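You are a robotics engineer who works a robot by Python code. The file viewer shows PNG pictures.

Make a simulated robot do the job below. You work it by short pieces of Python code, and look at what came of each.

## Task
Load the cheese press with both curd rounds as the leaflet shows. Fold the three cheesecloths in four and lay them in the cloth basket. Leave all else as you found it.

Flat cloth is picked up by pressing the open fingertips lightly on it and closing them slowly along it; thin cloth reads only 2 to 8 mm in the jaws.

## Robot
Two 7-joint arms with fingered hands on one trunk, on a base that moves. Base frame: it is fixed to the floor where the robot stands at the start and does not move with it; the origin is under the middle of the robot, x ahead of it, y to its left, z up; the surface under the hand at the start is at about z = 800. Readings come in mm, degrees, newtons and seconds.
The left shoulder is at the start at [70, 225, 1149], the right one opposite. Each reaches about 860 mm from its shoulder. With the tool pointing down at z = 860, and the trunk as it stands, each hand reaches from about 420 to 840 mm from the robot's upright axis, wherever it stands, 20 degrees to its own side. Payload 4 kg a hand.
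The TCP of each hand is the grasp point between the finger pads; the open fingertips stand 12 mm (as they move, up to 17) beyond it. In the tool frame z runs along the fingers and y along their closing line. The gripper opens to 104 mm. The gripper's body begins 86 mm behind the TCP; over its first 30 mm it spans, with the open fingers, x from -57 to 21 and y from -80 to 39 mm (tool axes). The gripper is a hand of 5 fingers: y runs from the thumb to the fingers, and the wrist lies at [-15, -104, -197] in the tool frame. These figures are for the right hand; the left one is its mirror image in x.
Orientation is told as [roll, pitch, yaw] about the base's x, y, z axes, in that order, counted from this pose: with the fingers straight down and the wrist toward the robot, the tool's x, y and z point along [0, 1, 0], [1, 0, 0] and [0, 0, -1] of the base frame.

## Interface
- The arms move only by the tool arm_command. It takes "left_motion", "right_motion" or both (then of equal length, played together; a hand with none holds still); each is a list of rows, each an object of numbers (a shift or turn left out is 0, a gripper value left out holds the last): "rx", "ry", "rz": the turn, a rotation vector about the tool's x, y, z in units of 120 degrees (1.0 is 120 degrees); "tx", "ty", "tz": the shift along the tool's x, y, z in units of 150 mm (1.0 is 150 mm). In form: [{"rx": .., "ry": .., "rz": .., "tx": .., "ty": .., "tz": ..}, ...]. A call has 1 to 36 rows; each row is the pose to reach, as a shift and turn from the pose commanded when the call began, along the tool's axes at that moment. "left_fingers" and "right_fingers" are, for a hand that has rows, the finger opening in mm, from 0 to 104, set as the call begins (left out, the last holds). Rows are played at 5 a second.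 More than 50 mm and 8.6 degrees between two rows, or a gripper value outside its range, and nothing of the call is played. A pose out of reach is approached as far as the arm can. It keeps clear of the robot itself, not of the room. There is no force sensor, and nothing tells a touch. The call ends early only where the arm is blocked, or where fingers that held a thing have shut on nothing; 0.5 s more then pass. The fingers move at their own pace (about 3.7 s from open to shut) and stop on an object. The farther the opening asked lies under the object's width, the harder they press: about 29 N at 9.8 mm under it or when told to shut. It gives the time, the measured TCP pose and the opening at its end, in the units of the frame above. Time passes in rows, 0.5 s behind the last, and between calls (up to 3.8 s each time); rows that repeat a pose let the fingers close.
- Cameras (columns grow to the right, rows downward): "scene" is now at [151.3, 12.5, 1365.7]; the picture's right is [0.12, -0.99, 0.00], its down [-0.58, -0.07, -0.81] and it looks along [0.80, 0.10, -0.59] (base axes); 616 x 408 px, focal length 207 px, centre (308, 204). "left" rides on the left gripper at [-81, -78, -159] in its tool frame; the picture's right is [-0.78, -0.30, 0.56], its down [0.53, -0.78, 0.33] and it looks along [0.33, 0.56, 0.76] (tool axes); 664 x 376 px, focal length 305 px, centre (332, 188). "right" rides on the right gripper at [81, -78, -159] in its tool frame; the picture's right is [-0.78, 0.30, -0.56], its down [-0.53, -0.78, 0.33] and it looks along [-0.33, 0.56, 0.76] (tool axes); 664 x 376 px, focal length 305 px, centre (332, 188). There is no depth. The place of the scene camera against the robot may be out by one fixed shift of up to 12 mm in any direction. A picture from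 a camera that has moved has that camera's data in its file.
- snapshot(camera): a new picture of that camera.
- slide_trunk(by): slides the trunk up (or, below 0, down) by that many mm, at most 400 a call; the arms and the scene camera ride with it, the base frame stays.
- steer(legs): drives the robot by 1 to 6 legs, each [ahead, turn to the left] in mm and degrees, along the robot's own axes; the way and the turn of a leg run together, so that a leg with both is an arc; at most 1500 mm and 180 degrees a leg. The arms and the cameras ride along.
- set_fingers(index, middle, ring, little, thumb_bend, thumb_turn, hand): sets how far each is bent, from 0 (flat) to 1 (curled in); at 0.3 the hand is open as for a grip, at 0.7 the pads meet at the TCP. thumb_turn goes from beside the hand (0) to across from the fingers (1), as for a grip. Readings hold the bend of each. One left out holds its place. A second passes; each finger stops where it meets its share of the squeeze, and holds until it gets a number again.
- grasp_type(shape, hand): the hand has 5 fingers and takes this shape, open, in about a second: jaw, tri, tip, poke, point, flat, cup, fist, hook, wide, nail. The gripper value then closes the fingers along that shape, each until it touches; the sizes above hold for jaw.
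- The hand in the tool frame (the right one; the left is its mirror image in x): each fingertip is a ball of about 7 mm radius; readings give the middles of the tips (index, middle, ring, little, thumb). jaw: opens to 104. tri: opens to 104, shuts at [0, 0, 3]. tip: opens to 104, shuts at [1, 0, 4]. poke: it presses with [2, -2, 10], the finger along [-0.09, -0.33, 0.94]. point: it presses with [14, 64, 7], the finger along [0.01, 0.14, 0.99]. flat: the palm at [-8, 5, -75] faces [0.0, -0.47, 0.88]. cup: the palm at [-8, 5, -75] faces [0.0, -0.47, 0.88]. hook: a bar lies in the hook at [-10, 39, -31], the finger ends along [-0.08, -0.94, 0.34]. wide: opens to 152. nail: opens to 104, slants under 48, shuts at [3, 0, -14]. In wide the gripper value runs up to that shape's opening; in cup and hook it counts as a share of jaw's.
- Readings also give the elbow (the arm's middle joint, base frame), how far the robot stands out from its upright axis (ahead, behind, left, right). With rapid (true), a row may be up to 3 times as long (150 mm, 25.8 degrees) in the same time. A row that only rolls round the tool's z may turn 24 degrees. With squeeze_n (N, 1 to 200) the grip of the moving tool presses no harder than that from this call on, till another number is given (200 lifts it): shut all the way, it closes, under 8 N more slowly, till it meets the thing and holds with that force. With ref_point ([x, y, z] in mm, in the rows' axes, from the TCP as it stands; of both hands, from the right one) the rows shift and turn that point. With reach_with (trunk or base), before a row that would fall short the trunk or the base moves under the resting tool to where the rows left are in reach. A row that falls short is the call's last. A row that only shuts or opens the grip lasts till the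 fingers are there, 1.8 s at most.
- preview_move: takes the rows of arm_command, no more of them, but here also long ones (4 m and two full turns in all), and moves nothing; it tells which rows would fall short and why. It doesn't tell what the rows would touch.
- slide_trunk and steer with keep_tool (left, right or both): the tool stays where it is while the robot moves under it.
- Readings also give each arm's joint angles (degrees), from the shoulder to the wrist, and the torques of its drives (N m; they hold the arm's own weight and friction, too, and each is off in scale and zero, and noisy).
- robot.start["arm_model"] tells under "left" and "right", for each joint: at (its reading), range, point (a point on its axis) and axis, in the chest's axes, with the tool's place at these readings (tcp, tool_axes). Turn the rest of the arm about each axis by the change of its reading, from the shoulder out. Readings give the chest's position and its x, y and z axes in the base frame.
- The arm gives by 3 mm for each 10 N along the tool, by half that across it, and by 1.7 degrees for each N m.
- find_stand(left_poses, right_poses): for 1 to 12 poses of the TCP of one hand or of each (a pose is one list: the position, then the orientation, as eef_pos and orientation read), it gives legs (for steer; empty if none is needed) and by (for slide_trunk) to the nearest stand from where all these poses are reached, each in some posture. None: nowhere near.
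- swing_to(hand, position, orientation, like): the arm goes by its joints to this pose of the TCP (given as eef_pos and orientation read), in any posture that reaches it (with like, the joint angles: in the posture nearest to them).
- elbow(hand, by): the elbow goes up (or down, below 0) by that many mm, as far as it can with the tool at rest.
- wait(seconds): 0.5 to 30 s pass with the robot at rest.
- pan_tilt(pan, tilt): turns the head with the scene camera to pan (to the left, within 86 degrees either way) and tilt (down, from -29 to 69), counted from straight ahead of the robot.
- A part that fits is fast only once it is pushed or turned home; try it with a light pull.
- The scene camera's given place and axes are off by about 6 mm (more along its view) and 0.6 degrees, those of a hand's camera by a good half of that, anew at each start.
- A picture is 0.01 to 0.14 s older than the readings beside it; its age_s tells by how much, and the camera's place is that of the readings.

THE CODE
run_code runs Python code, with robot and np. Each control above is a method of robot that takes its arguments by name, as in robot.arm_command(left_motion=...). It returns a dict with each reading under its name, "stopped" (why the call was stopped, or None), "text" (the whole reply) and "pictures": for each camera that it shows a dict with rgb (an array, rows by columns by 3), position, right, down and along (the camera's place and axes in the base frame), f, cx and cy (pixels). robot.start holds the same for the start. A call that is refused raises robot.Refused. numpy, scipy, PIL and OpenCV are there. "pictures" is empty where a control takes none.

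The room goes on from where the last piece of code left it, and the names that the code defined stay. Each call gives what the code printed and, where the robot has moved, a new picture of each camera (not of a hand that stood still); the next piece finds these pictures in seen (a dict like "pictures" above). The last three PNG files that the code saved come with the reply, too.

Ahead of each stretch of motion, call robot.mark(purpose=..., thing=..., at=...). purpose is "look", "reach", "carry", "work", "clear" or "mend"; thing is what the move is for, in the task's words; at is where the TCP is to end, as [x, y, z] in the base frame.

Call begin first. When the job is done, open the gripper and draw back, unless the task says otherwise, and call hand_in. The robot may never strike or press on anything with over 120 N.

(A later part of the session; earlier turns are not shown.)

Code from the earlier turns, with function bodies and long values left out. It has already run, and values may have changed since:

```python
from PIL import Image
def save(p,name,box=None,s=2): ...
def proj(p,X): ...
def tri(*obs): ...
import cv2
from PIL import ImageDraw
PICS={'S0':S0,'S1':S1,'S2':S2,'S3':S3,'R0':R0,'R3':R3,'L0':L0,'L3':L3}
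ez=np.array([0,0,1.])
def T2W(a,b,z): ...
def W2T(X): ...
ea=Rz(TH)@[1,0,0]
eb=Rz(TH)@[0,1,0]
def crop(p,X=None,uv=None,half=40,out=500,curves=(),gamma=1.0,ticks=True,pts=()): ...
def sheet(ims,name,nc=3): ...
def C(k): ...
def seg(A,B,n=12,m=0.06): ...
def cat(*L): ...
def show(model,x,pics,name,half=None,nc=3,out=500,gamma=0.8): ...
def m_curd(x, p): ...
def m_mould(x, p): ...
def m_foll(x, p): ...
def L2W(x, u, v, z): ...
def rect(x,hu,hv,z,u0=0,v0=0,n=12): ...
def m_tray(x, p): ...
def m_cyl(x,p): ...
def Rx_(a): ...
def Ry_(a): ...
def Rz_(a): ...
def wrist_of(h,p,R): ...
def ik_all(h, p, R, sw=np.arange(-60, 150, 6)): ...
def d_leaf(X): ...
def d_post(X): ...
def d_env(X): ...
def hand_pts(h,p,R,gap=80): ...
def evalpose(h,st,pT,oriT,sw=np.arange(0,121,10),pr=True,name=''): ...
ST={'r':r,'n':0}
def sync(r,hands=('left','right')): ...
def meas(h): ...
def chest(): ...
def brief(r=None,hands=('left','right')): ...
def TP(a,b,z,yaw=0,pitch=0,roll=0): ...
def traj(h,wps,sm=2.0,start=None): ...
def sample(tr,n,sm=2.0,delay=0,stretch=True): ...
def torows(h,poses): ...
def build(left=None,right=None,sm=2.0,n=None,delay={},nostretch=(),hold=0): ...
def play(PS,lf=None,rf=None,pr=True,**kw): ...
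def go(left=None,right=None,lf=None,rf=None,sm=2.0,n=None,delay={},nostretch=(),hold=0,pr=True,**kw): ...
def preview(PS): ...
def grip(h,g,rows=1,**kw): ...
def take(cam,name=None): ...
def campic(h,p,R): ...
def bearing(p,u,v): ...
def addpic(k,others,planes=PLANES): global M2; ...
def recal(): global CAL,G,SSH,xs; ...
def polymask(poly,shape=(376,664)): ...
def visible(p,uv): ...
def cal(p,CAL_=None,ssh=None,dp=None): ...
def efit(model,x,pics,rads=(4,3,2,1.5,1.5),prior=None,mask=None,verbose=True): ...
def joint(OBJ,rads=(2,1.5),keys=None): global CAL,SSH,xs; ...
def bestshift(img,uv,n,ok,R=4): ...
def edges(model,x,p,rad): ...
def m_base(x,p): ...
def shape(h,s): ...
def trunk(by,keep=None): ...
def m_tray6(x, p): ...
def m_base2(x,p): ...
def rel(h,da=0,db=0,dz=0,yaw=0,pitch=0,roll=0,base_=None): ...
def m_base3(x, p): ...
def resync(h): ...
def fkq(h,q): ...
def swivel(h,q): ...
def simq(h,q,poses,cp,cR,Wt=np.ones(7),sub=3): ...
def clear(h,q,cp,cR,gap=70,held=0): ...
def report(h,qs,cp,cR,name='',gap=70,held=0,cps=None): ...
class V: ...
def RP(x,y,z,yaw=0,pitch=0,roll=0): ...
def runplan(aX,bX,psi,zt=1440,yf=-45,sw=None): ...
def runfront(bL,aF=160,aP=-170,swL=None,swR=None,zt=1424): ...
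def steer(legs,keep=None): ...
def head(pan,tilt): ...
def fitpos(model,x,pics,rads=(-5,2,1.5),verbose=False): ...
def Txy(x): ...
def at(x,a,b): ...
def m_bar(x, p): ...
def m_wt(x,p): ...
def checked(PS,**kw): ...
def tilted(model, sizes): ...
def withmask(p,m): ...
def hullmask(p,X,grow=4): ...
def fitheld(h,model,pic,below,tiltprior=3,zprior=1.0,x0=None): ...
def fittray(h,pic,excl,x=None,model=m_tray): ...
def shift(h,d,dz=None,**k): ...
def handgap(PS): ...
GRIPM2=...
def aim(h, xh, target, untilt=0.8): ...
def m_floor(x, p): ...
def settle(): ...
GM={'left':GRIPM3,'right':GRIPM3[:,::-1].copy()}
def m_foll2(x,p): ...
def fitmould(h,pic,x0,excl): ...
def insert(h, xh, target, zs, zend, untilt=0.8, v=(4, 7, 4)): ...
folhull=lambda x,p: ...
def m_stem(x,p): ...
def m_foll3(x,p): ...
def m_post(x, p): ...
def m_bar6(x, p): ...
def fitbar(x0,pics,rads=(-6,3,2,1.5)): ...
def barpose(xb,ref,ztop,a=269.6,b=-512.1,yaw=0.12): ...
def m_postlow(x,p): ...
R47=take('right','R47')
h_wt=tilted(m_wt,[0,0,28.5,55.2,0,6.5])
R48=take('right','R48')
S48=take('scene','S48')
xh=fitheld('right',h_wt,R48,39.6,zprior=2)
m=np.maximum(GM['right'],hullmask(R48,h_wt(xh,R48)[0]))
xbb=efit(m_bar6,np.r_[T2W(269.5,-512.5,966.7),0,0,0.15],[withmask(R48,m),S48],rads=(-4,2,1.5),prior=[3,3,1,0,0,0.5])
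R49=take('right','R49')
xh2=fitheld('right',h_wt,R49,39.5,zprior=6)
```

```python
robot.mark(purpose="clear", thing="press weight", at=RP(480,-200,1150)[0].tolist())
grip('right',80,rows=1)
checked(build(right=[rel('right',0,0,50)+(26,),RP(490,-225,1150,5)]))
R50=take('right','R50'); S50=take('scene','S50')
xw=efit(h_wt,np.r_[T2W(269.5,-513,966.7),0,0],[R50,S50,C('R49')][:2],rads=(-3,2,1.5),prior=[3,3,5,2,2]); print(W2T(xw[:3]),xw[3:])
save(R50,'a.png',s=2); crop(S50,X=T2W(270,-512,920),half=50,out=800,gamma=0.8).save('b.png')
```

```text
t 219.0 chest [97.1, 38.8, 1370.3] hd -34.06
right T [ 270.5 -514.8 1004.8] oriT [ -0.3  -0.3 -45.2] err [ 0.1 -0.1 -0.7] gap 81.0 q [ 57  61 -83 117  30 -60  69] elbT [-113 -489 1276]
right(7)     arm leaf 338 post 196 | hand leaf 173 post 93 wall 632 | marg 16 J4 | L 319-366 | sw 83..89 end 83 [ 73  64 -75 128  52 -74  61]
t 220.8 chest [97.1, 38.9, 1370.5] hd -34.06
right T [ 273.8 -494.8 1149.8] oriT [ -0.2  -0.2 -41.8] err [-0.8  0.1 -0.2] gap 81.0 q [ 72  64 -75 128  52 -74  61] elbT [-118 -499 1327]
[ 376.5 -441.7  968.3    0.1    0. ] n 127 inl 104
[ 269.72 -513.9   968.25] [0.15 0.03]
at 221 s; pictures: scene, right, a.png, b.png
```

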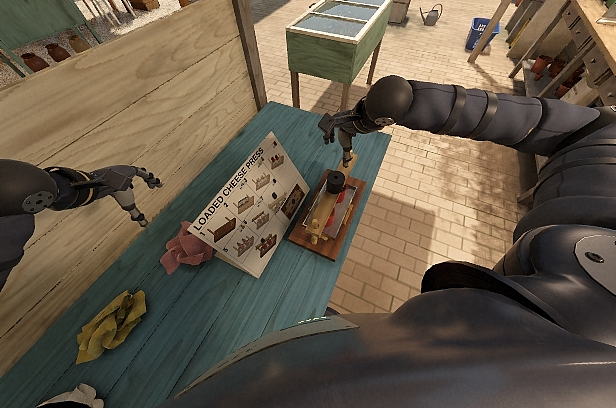

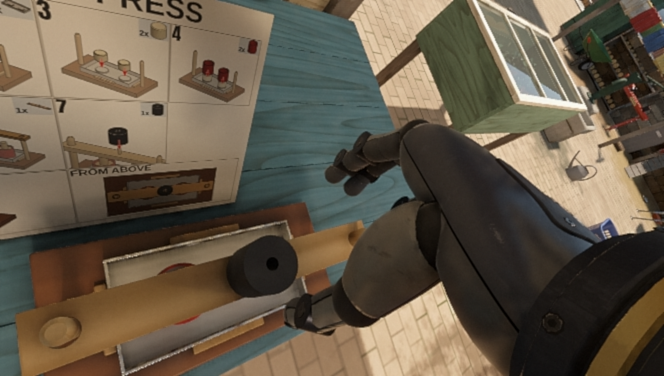

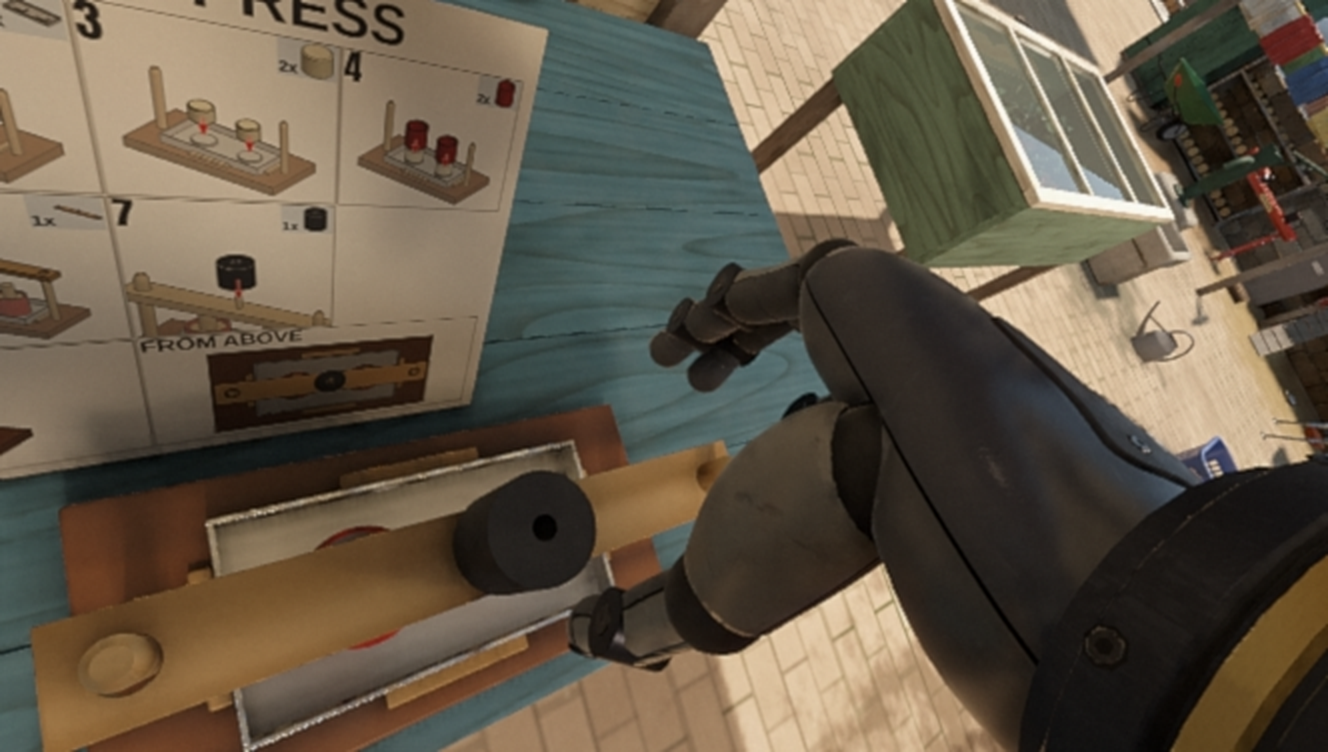

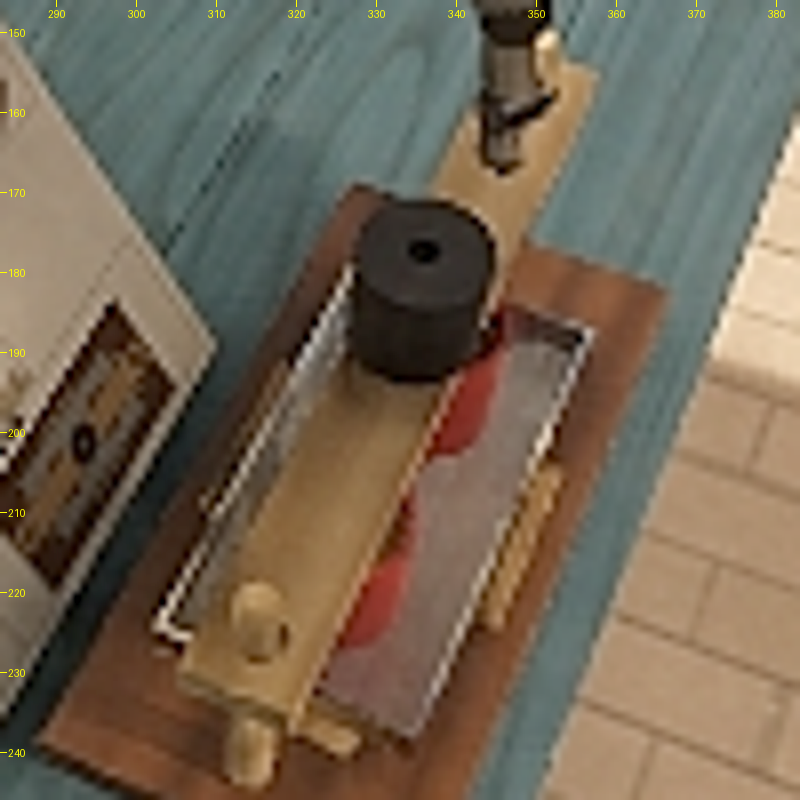

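```python
L50=take('left','L50')
def orthoT(p,ar,br,z=810,s=2.5,grid=50,gamma=0.75,mask=False,pts=()):
    W=int((br[1]-br[0])*s);H=int((ar[1]-ar[0])*s)
    B,A=np.meshgrid(br[1]-np.arange(W)/s,ar[1]-np.arange(H)/s)
    Q=A[...,None]*ea+B[...,None]*eb+z*ez-np.array(p['position']); zz=Q@np.array(p['along'])
    U=p['cx']+p['f']*(Q@np.array(p['right']))/zz; V_=p['cy']+p['f']*(Q@np.array(p['down']))/zz; U[zz<=0]=-10
    im=cv2.remap(np.asarray(p['rgb']).astype('uint8'),(U-0.5).astype('float32'),(V_-0.5).astype('float32'),cv2.INTER_CUBIC)
    im=Image.fromarray((255*(im/255.)**gamma).astype('uint8'));d=ImageDraw.Draw(im,'RGBA')
    if grid:
        for a in range(int(np.ceil(ar[0]/grid))*grid,int(ar[1])+1,grid):
            d.line([(0,(ar[1]-a)*s),(W,(ar[1]-a)*s)],fill=(255,255,255,28)); d.text((2,(ar[1]-a)*s-5),str(a),fill=(255,255,0,255))
        for b in range(int(np.ceil(br[0]/grid))*grid,int(br[1])+1,grid):
            d.line([((br[1]-b)*s,0),((br[1]-b)*s,H)],fill=(255,255,255,28)); d.text(((br[1]-b)*s-8,2),str(b),fill=(255,255,0,255))
    for X in pts:
        u,v=(br[1]-X[1])*s,(ar[1]-X[0])*s; d.ellipse([u-3,v-3,u+3,v+3],fill=(0,255,0))
    return im
def zoom(k,X,half,out=760,gamma=0.75): return crop(C(k),X=T2W(*X),half=half,out=out,gamma=gamma)
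sheet([zoom('L50',(715,-140,820),85),zoom('L32',(715,-140,820),150),zoom('L14',(715,-140,820),90),zoom('L3',(715,-140,820),95)],'a.png',2)
sheet([zoom('R5',(730,150,820),70),zoom('L3',(730,150,820),55),zoom('R10',(730,150,820),80),zoom('S50',(730,150,820),45)],'b.png',2)
sheet([zoom('R45',(690,400,820),80),zoom('S45',(690,400,820),30),zoom('S11',(690,400,820),56),zoom('S3',(690,400,820),36)],'c.png',2)
```

```text
at 221 s; pictures: a.png, b.png, c.png
```

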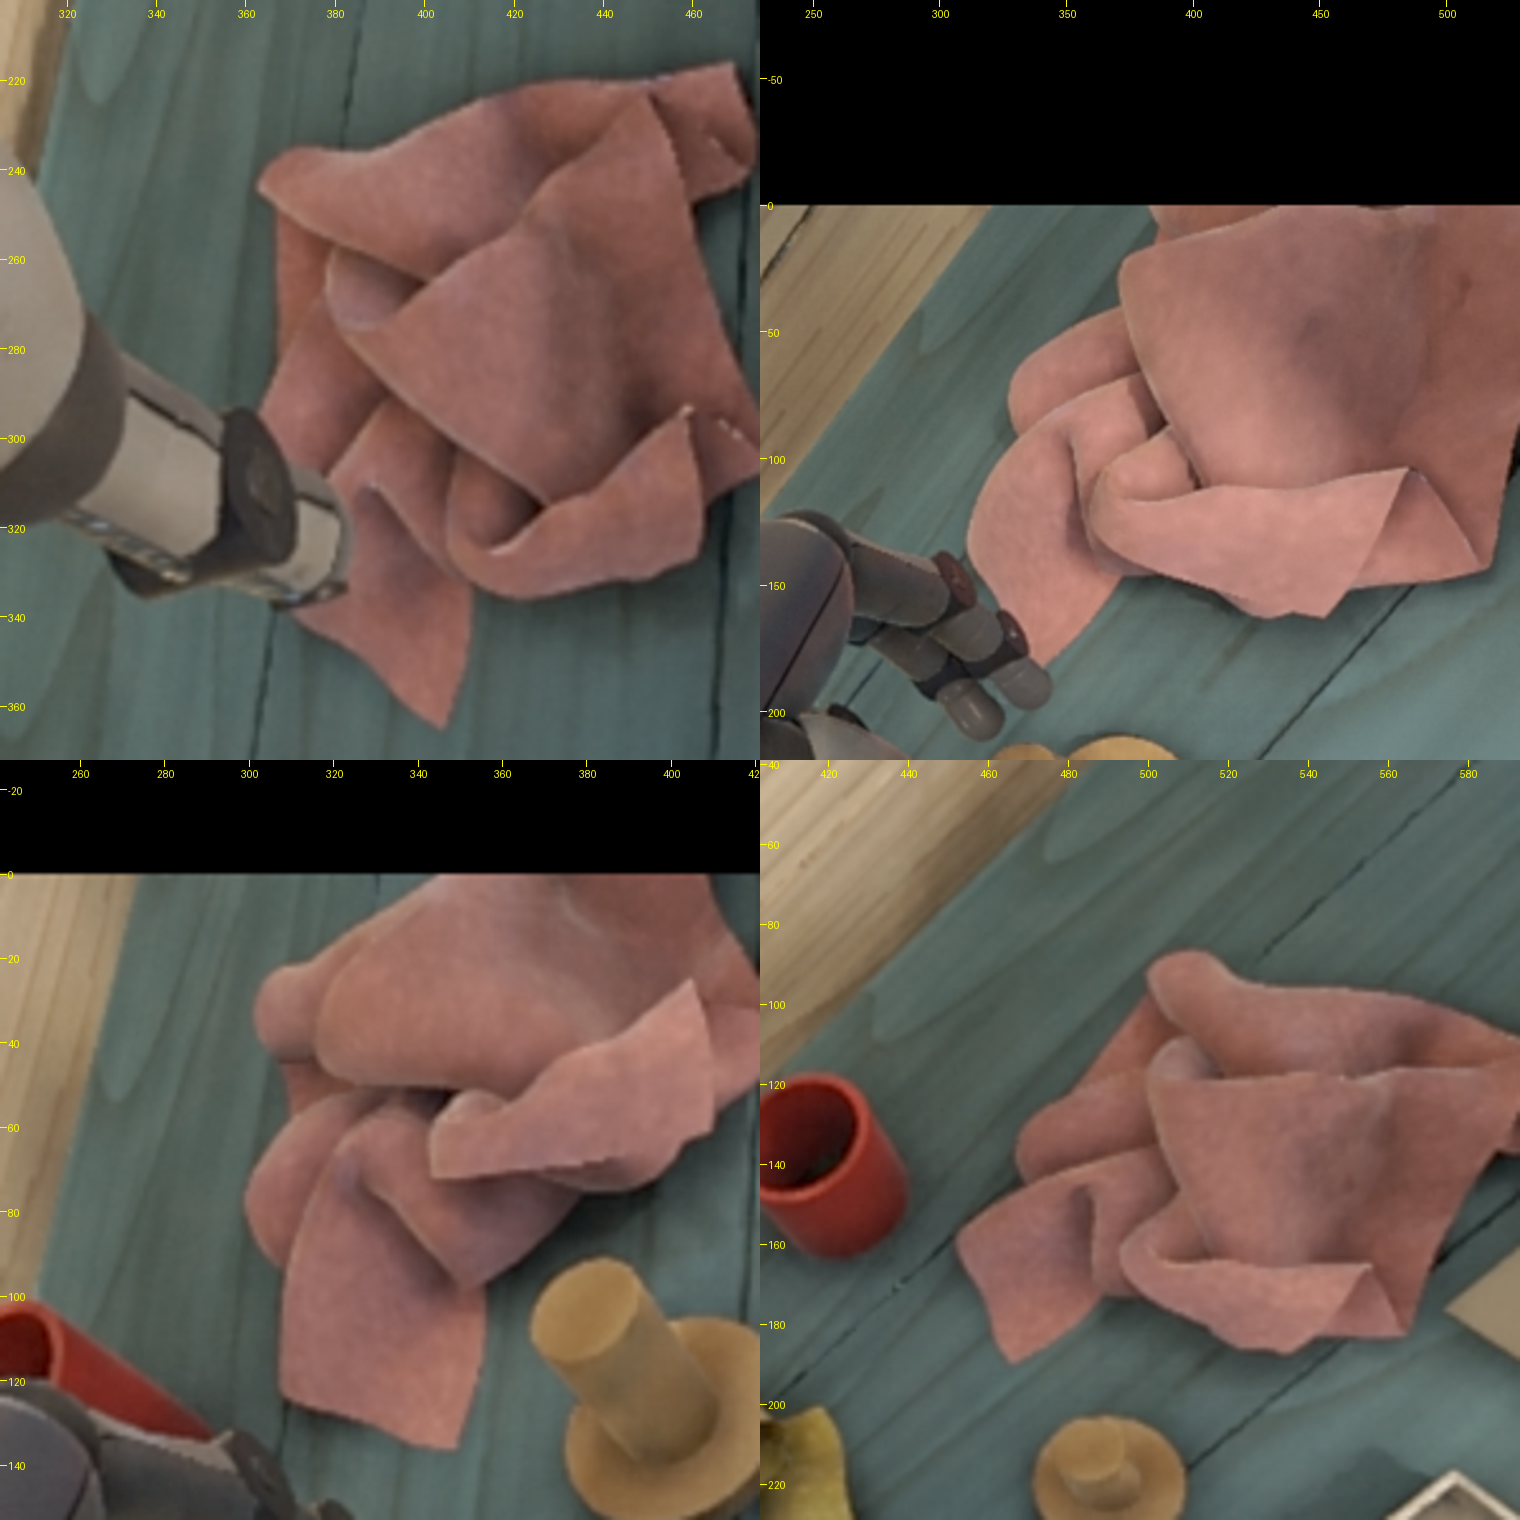

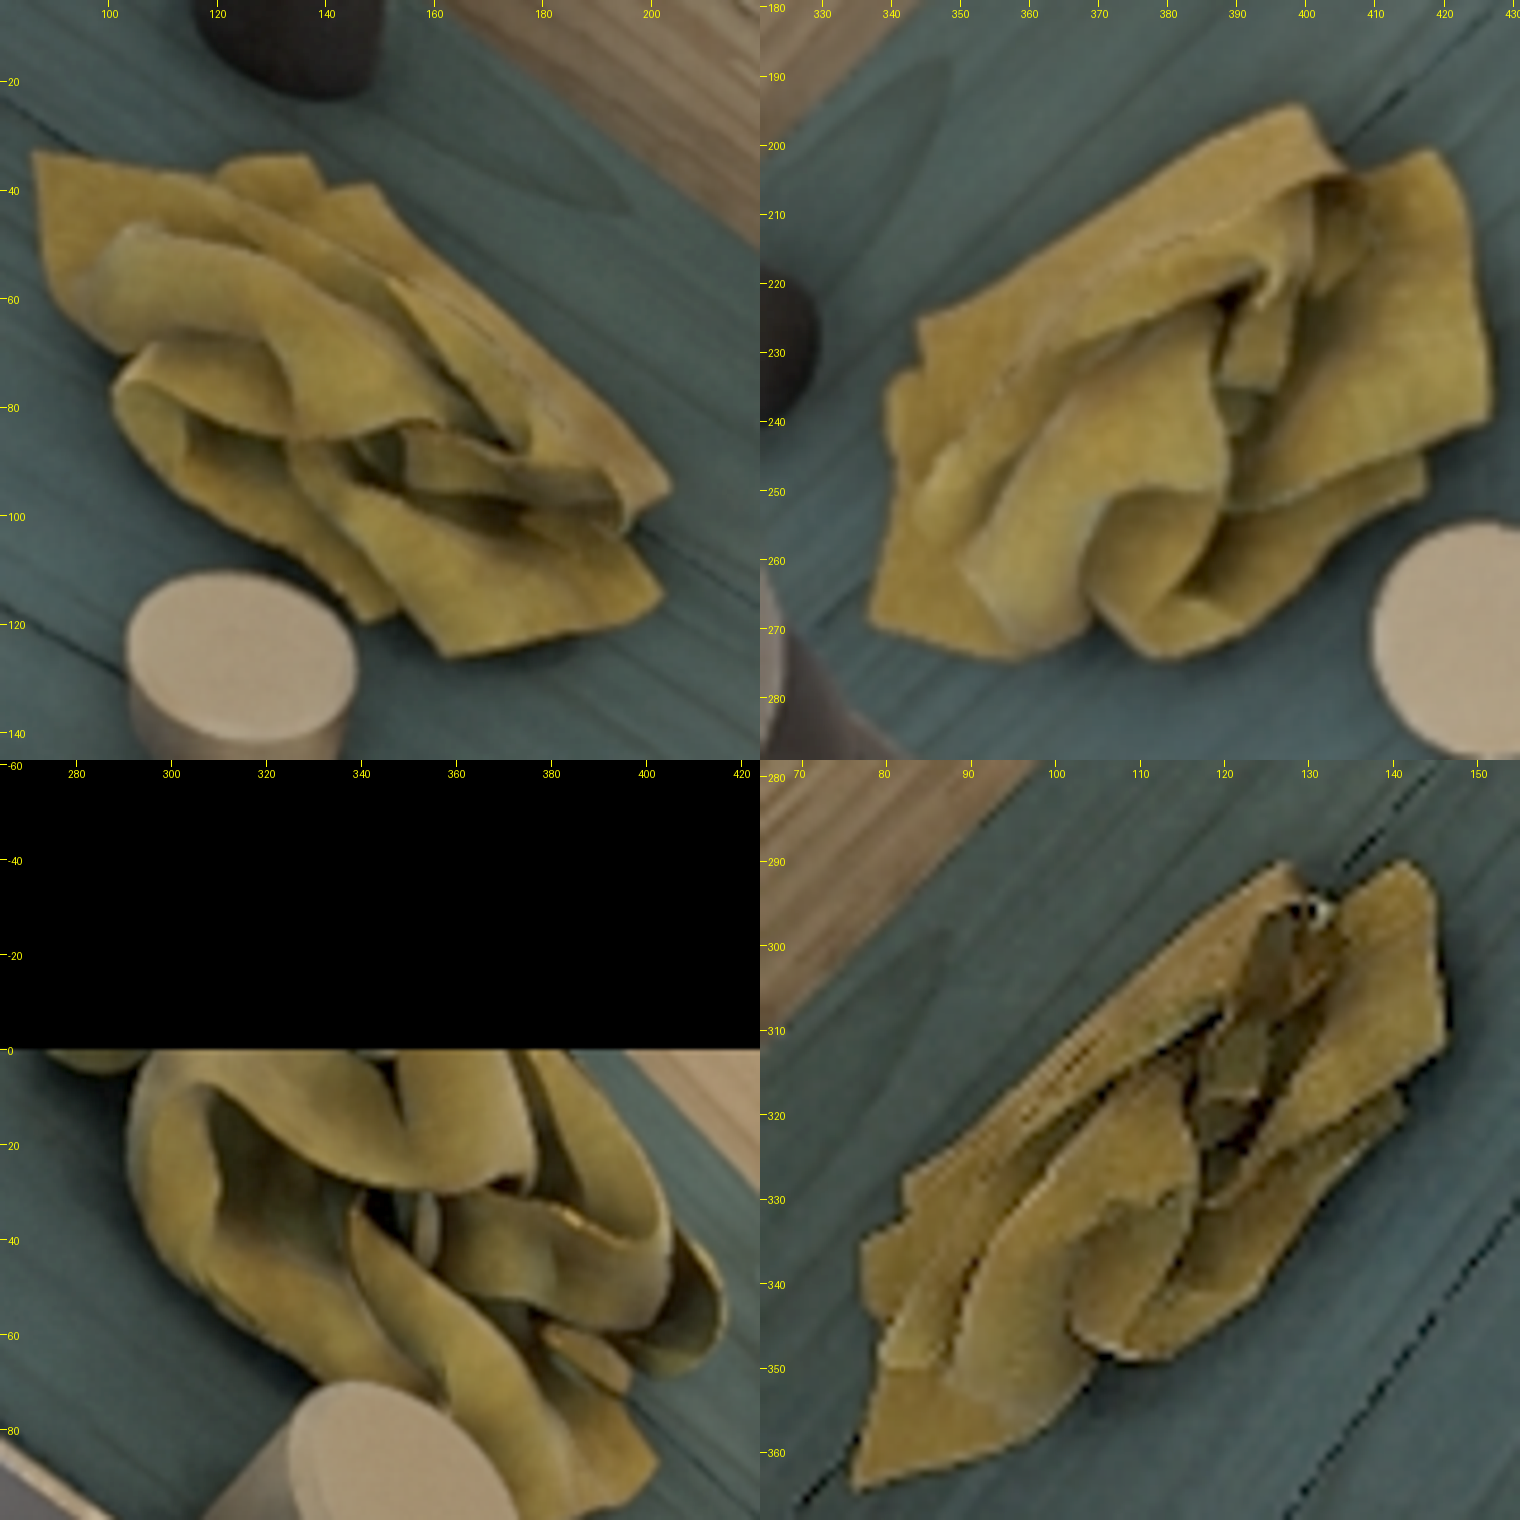

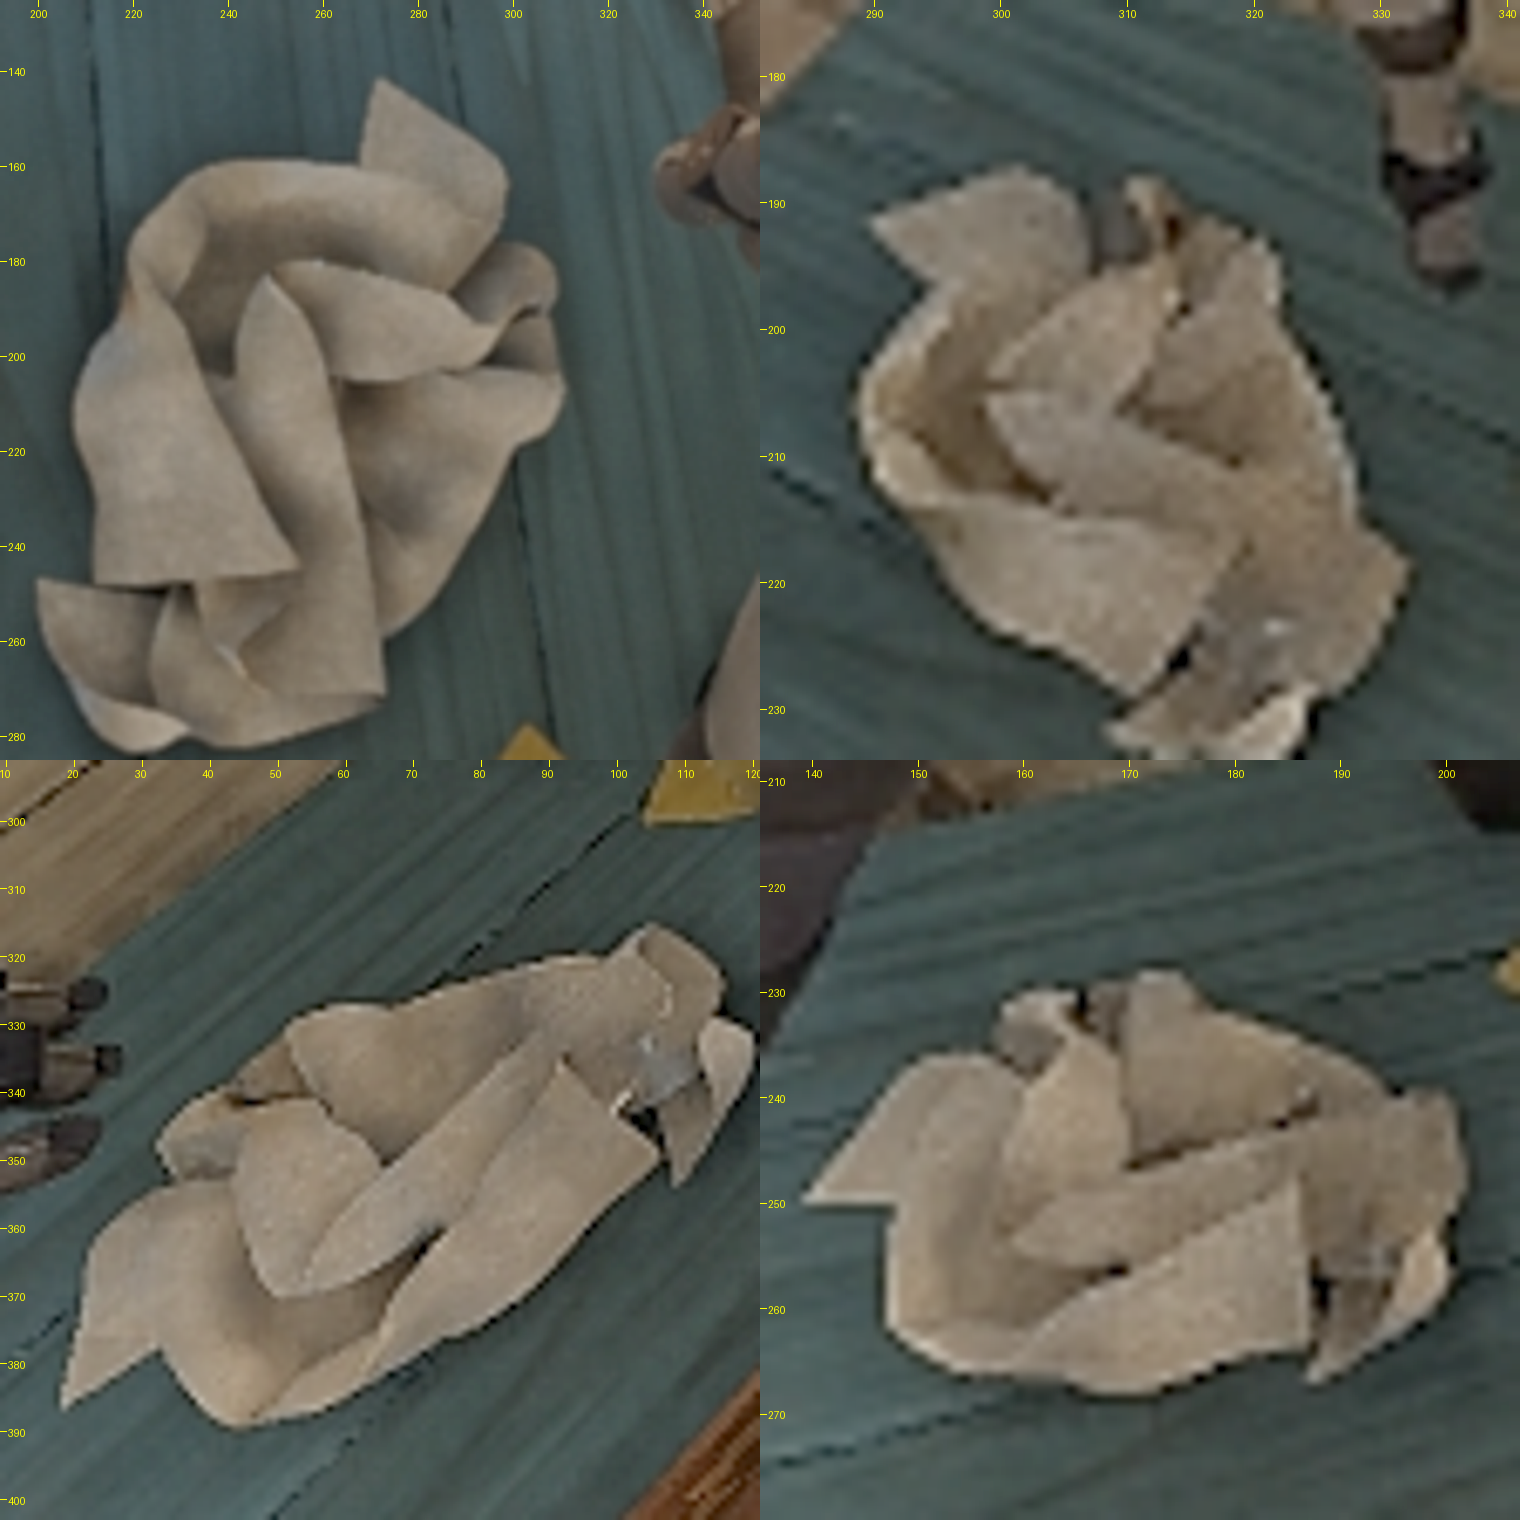

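```python
sheet([orthoT(C('R5'),(620,860),(20,320),z=804),orthoT(C('L3'),(620,860),(20,320),z=804),orthoT(C('S50'),(620,860),(20,320),z=804),orthoT(C('L17'),(620,860),(20,320),z=804)],'a.png',2)
def m_bask(x,p): return rect(x,x[3],x[4],x[5],n=20)
print(W2T(tri((C('R45'),107,69),(C('L45'),494,88))[0]),W2T(tri((C('R45'),100,275),(C('S45'),298,255.5))[0]))
sheet([orthoT(C('S45'),(100,560),(250,680),z=860,s=1.7),orthoT(C('L45'),(100,560),(250,680),z=860,s=1.7)],'b.png',2)
```

```text
[449.03 585.53 858.98] [451.4  308.88 829.65]
at 221 s; pictures: a.png, b.png
```

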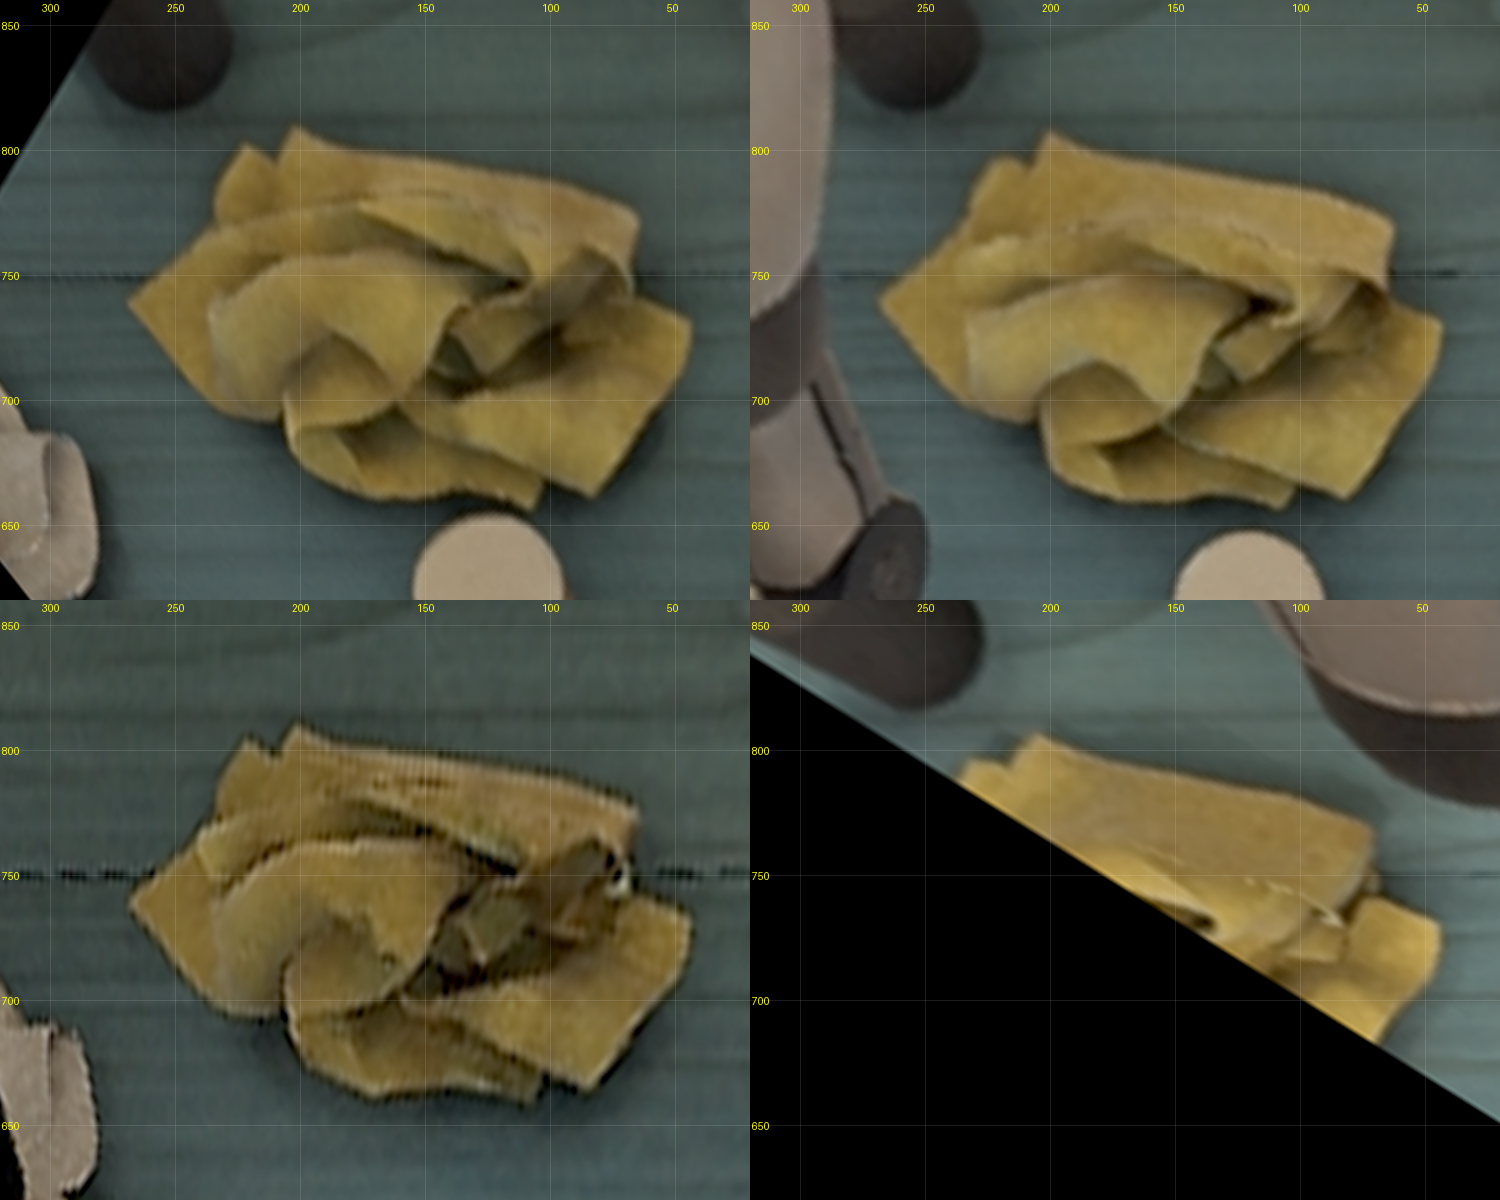

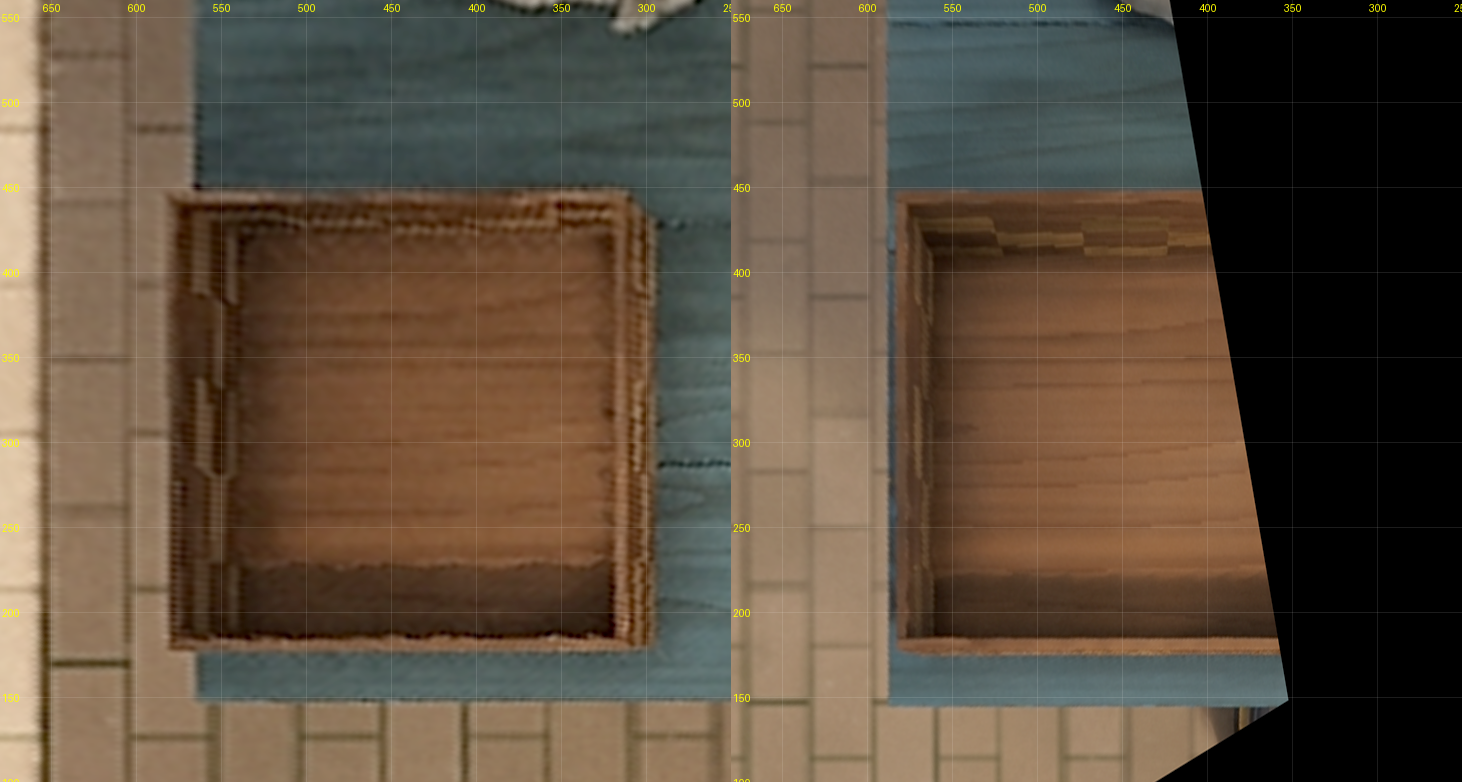

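```python
def vis_in(X,keys=None,minres=0.5):
    out=[]
    for k in keys or PICS:
        p=C(k); Xw=T2W(*X); d=(Xw-p['position'])@p['along']
        if d<50: continue
        uv=proj(p,Xw); H,W=p['rgb'].shape[:2]
        if 15<uv[0]<W-15 and 15<uv[1]<H-15 and visible(PICS[k],uv[None])[0] and p['f']/d>minres: out.append((k,round(p['f']/d,2)))
    return sorted(out,key=lambda t:-t[1])
print(vis_in((700,90,820))); print(vis_in((790,210,810)))
sheet([zoom('R6',(690,110,820),60),zoom('R9',(690,110,820),65),zoom('L14',(720,100,820),95),zoom('R46',(770,210,810),110)],'a.png',2)
sheet([zoom('L17',(730,150,820),55),zoom('L0',(700,90,820),60),zoom('R45',(740,200,820),60),zoom('S11',(730,150,820),38)],'b.png',2)
```

```text
[('R9', np.float64(0.97)), ('L14', np.float64(0.93)), ('R10', np.float64(0.89)), ('R6', np.float64(0.88)), ('L9', np.float64(0.61)), ('L10', np.float64(0.61)), ('R5', np.float64(0.54)), ('L3', np.float64(0.52)), ('L16', np.float64(0.51))]
[('R46', np.float64(1.72)), ('L14', np.float64(0.87)), ('R5', np.float64(0.53))]
at 221 s; pictures: a.png, b.png
```

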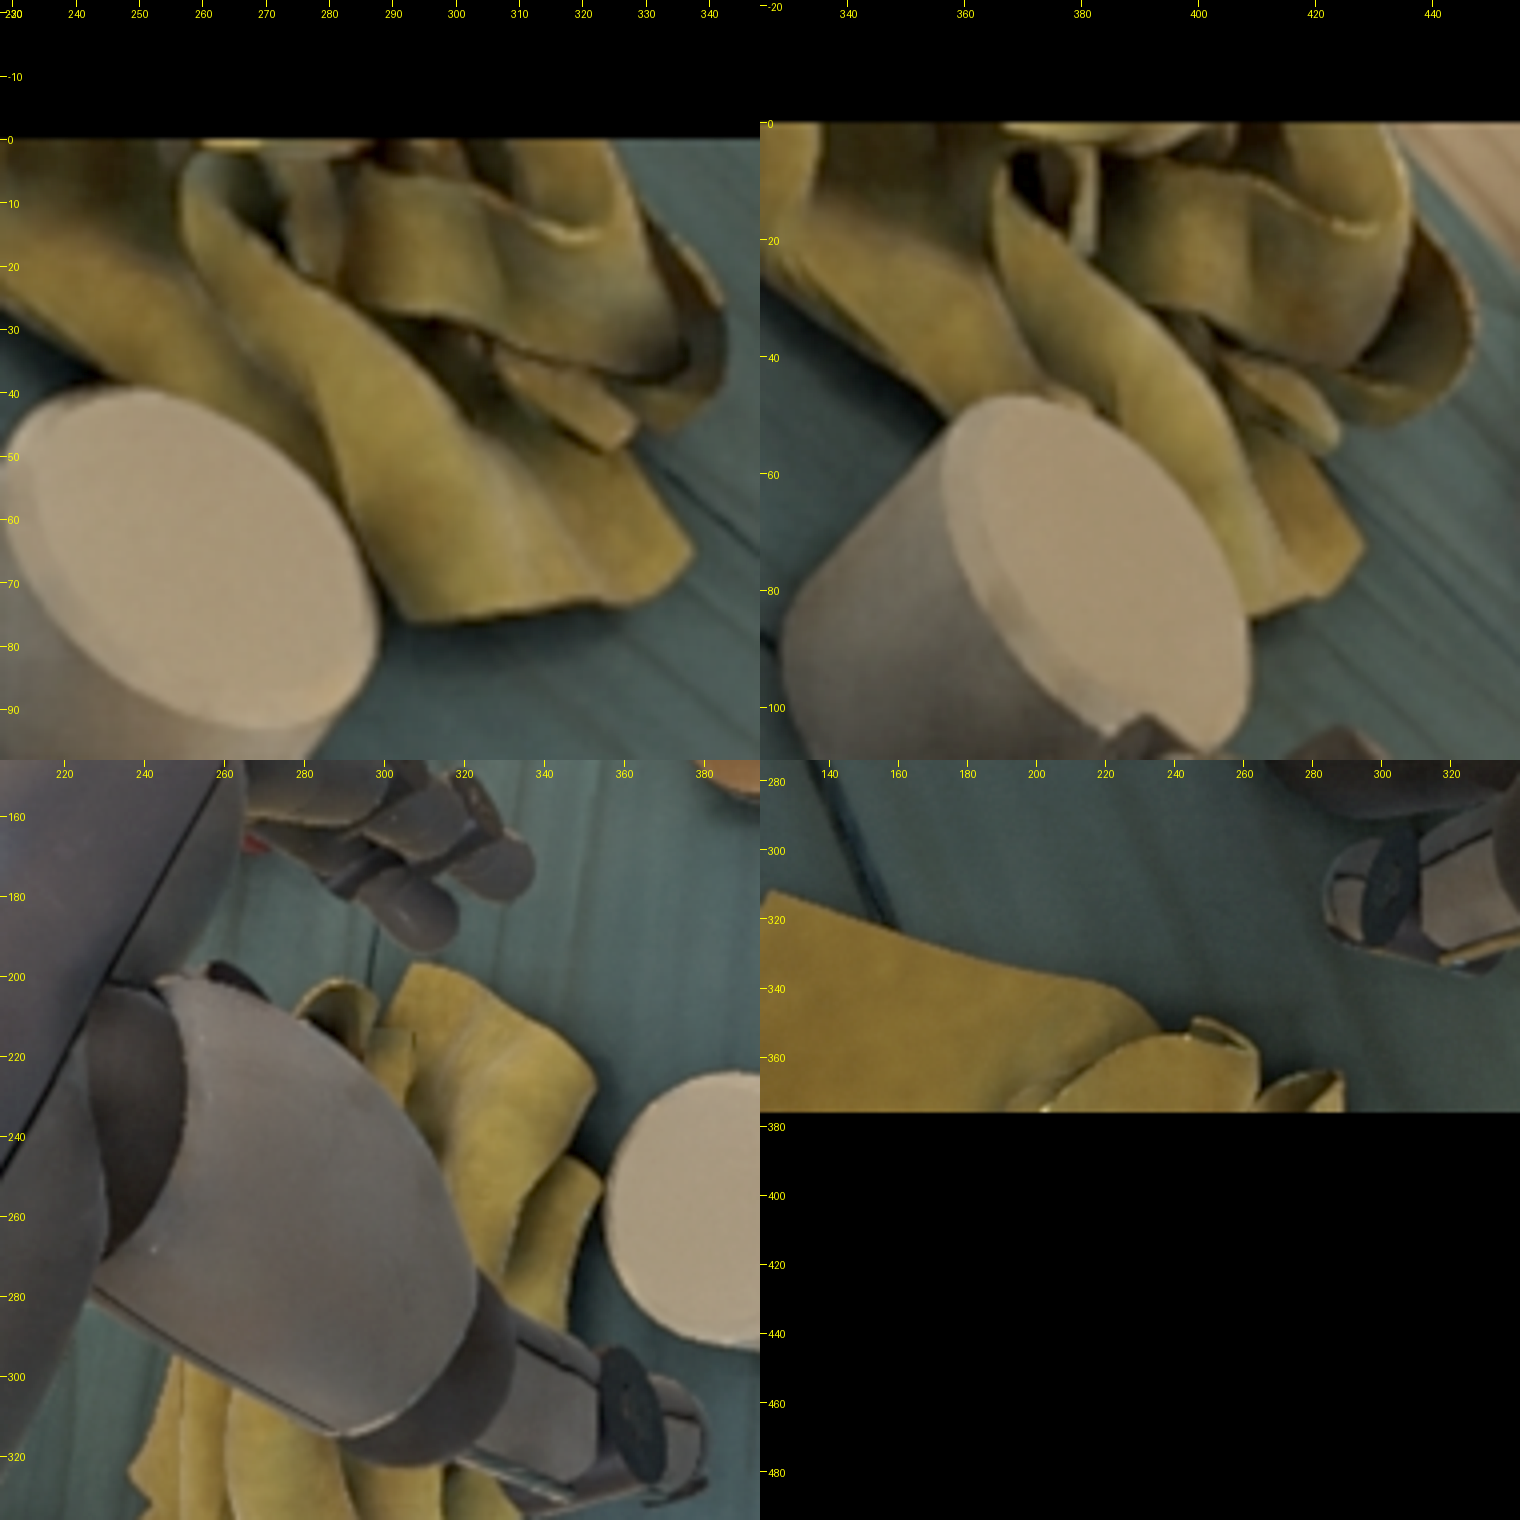

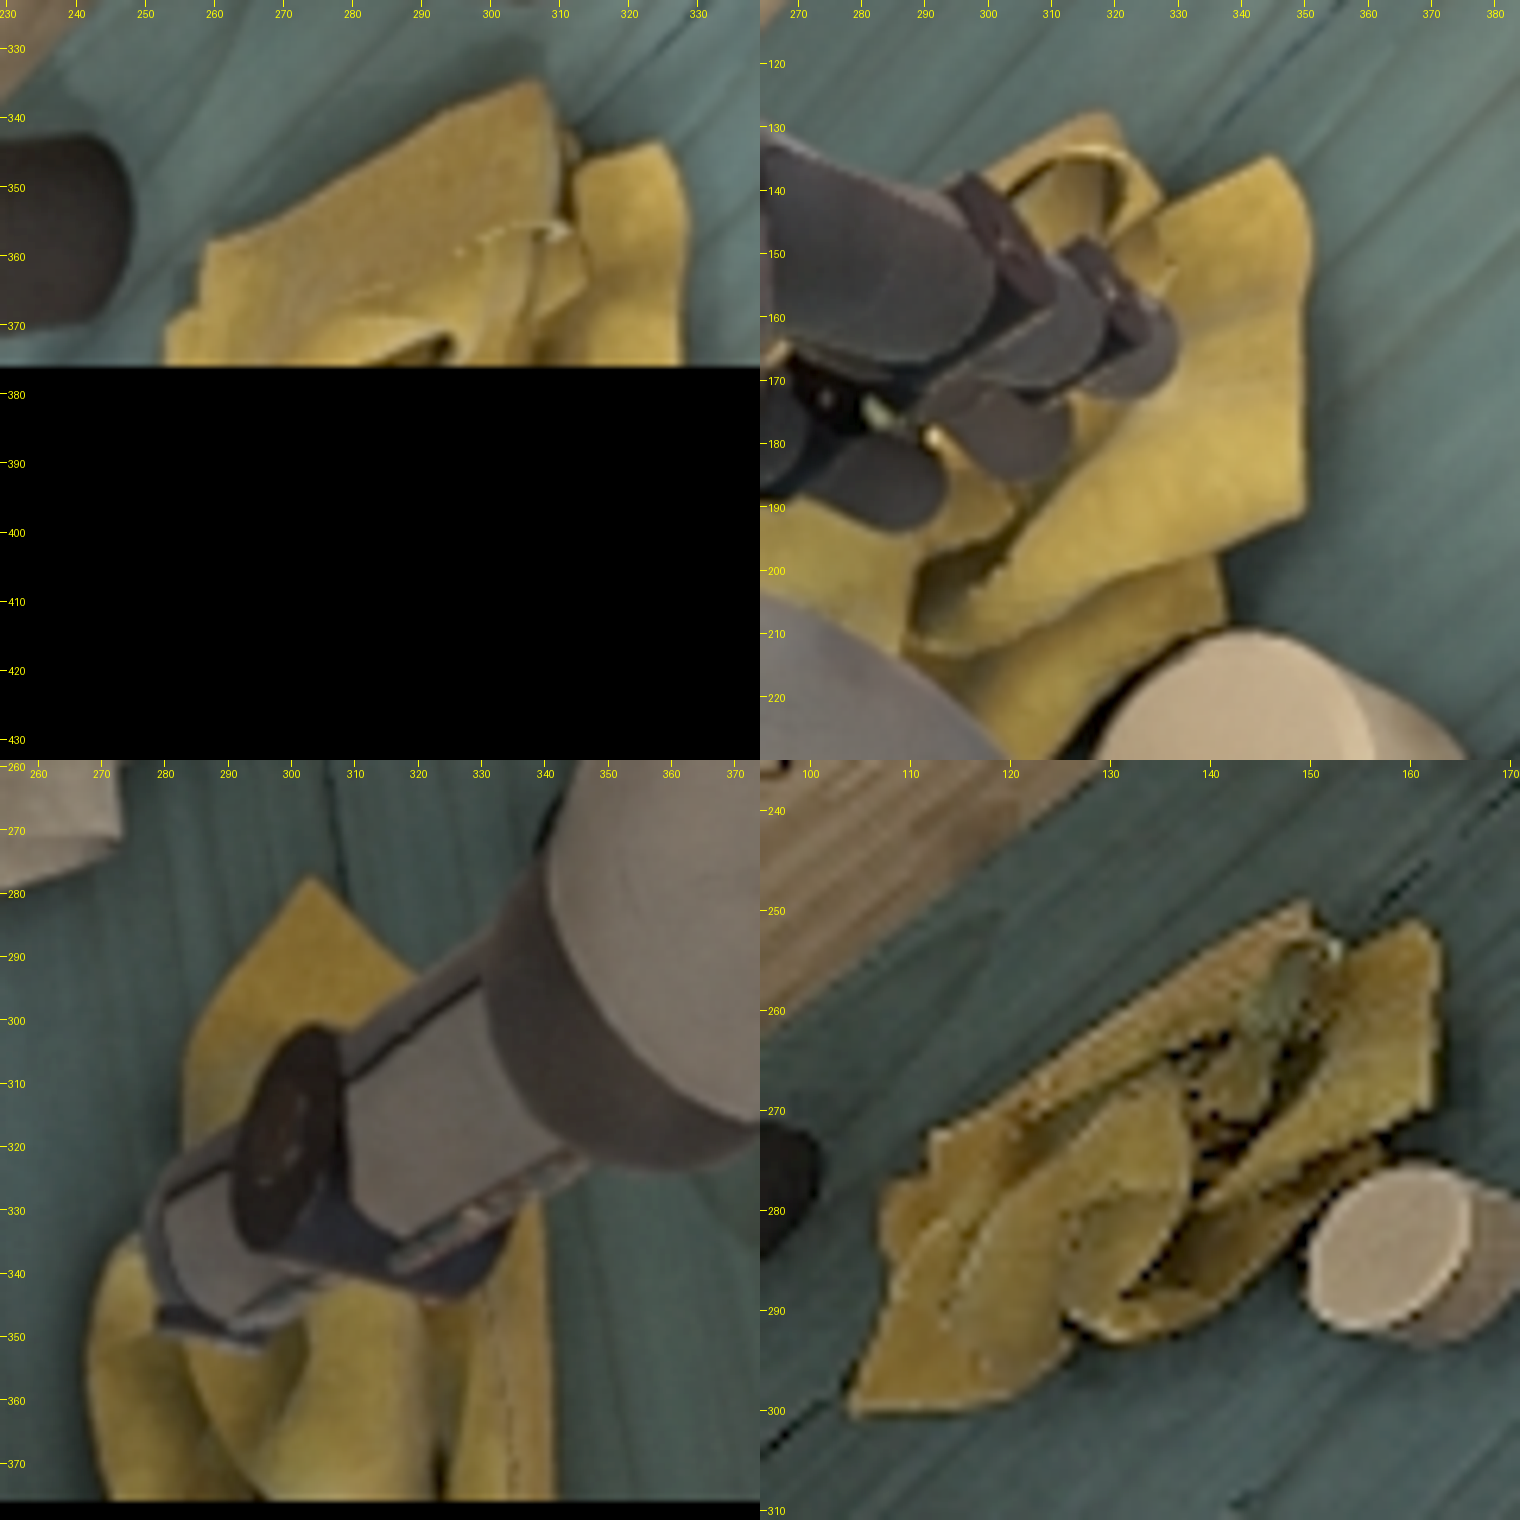

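```python
robot.mark(purpose="reach", thing="yellow cheesecloth, by a corner", at=T2W(736,236,812).tolist())
resync('left')
wps=[TP(700,120,1090,-78),TP(736,236,950,-94),TP(736,236,850,-94)+(30,)]
V('left').go(wps,'sim')
checked(build(left=wps),lf=40)
head(45,55)
L51=take('left','L51'); S51=take('scene','S51'); print(ST['r']['left_fingertips'])
def tips(h):
    p,R=meas(h); return np.array(ST['r'][h+'_fingertips'])@R.T+p
tp_=tips('left')[[0,1,4]]; tp_[:,2]=804
crop(L51,uv=(370,230),half=150,out=1000,pts=tp_,gamma=0.75).save('a.png')
```

```text
sim (17)     arm leaf 244 post 489 | hand leaf 85 post 403 wall 151 | marg 14 J4 | L 309-590 | sw 59..79 end 68 [ -17   49   25   53   95  -76 -105]
left(17)     arm leaf 244 post 489 | hand leaf 85 post 403 wall 151 | marg 14 J4 | L 309-590 | sw 59..79 end 68 [ -17   49   25   53   95  -76 -105]
t 225.1 chest [96.9, 39.0, 1371.2] hd -34.07
left T [735.8 235.5 849.6] oriT [  0.   0. -94.] err [-0.2 -0.5 -0.4] gap 40.2 q [ -16   48   26   53   93  -77 -105] elbT [ 470  323 1162]
[[-8.8, 27.4, 4.3], [9.1, 26.5, 4.1], [25.0, -6.6, -54.5], [36.5, -7.0, -61.4], [0.6, -27.9, 3.3]]
at 227 s; pictures: scene, left, a.png
```

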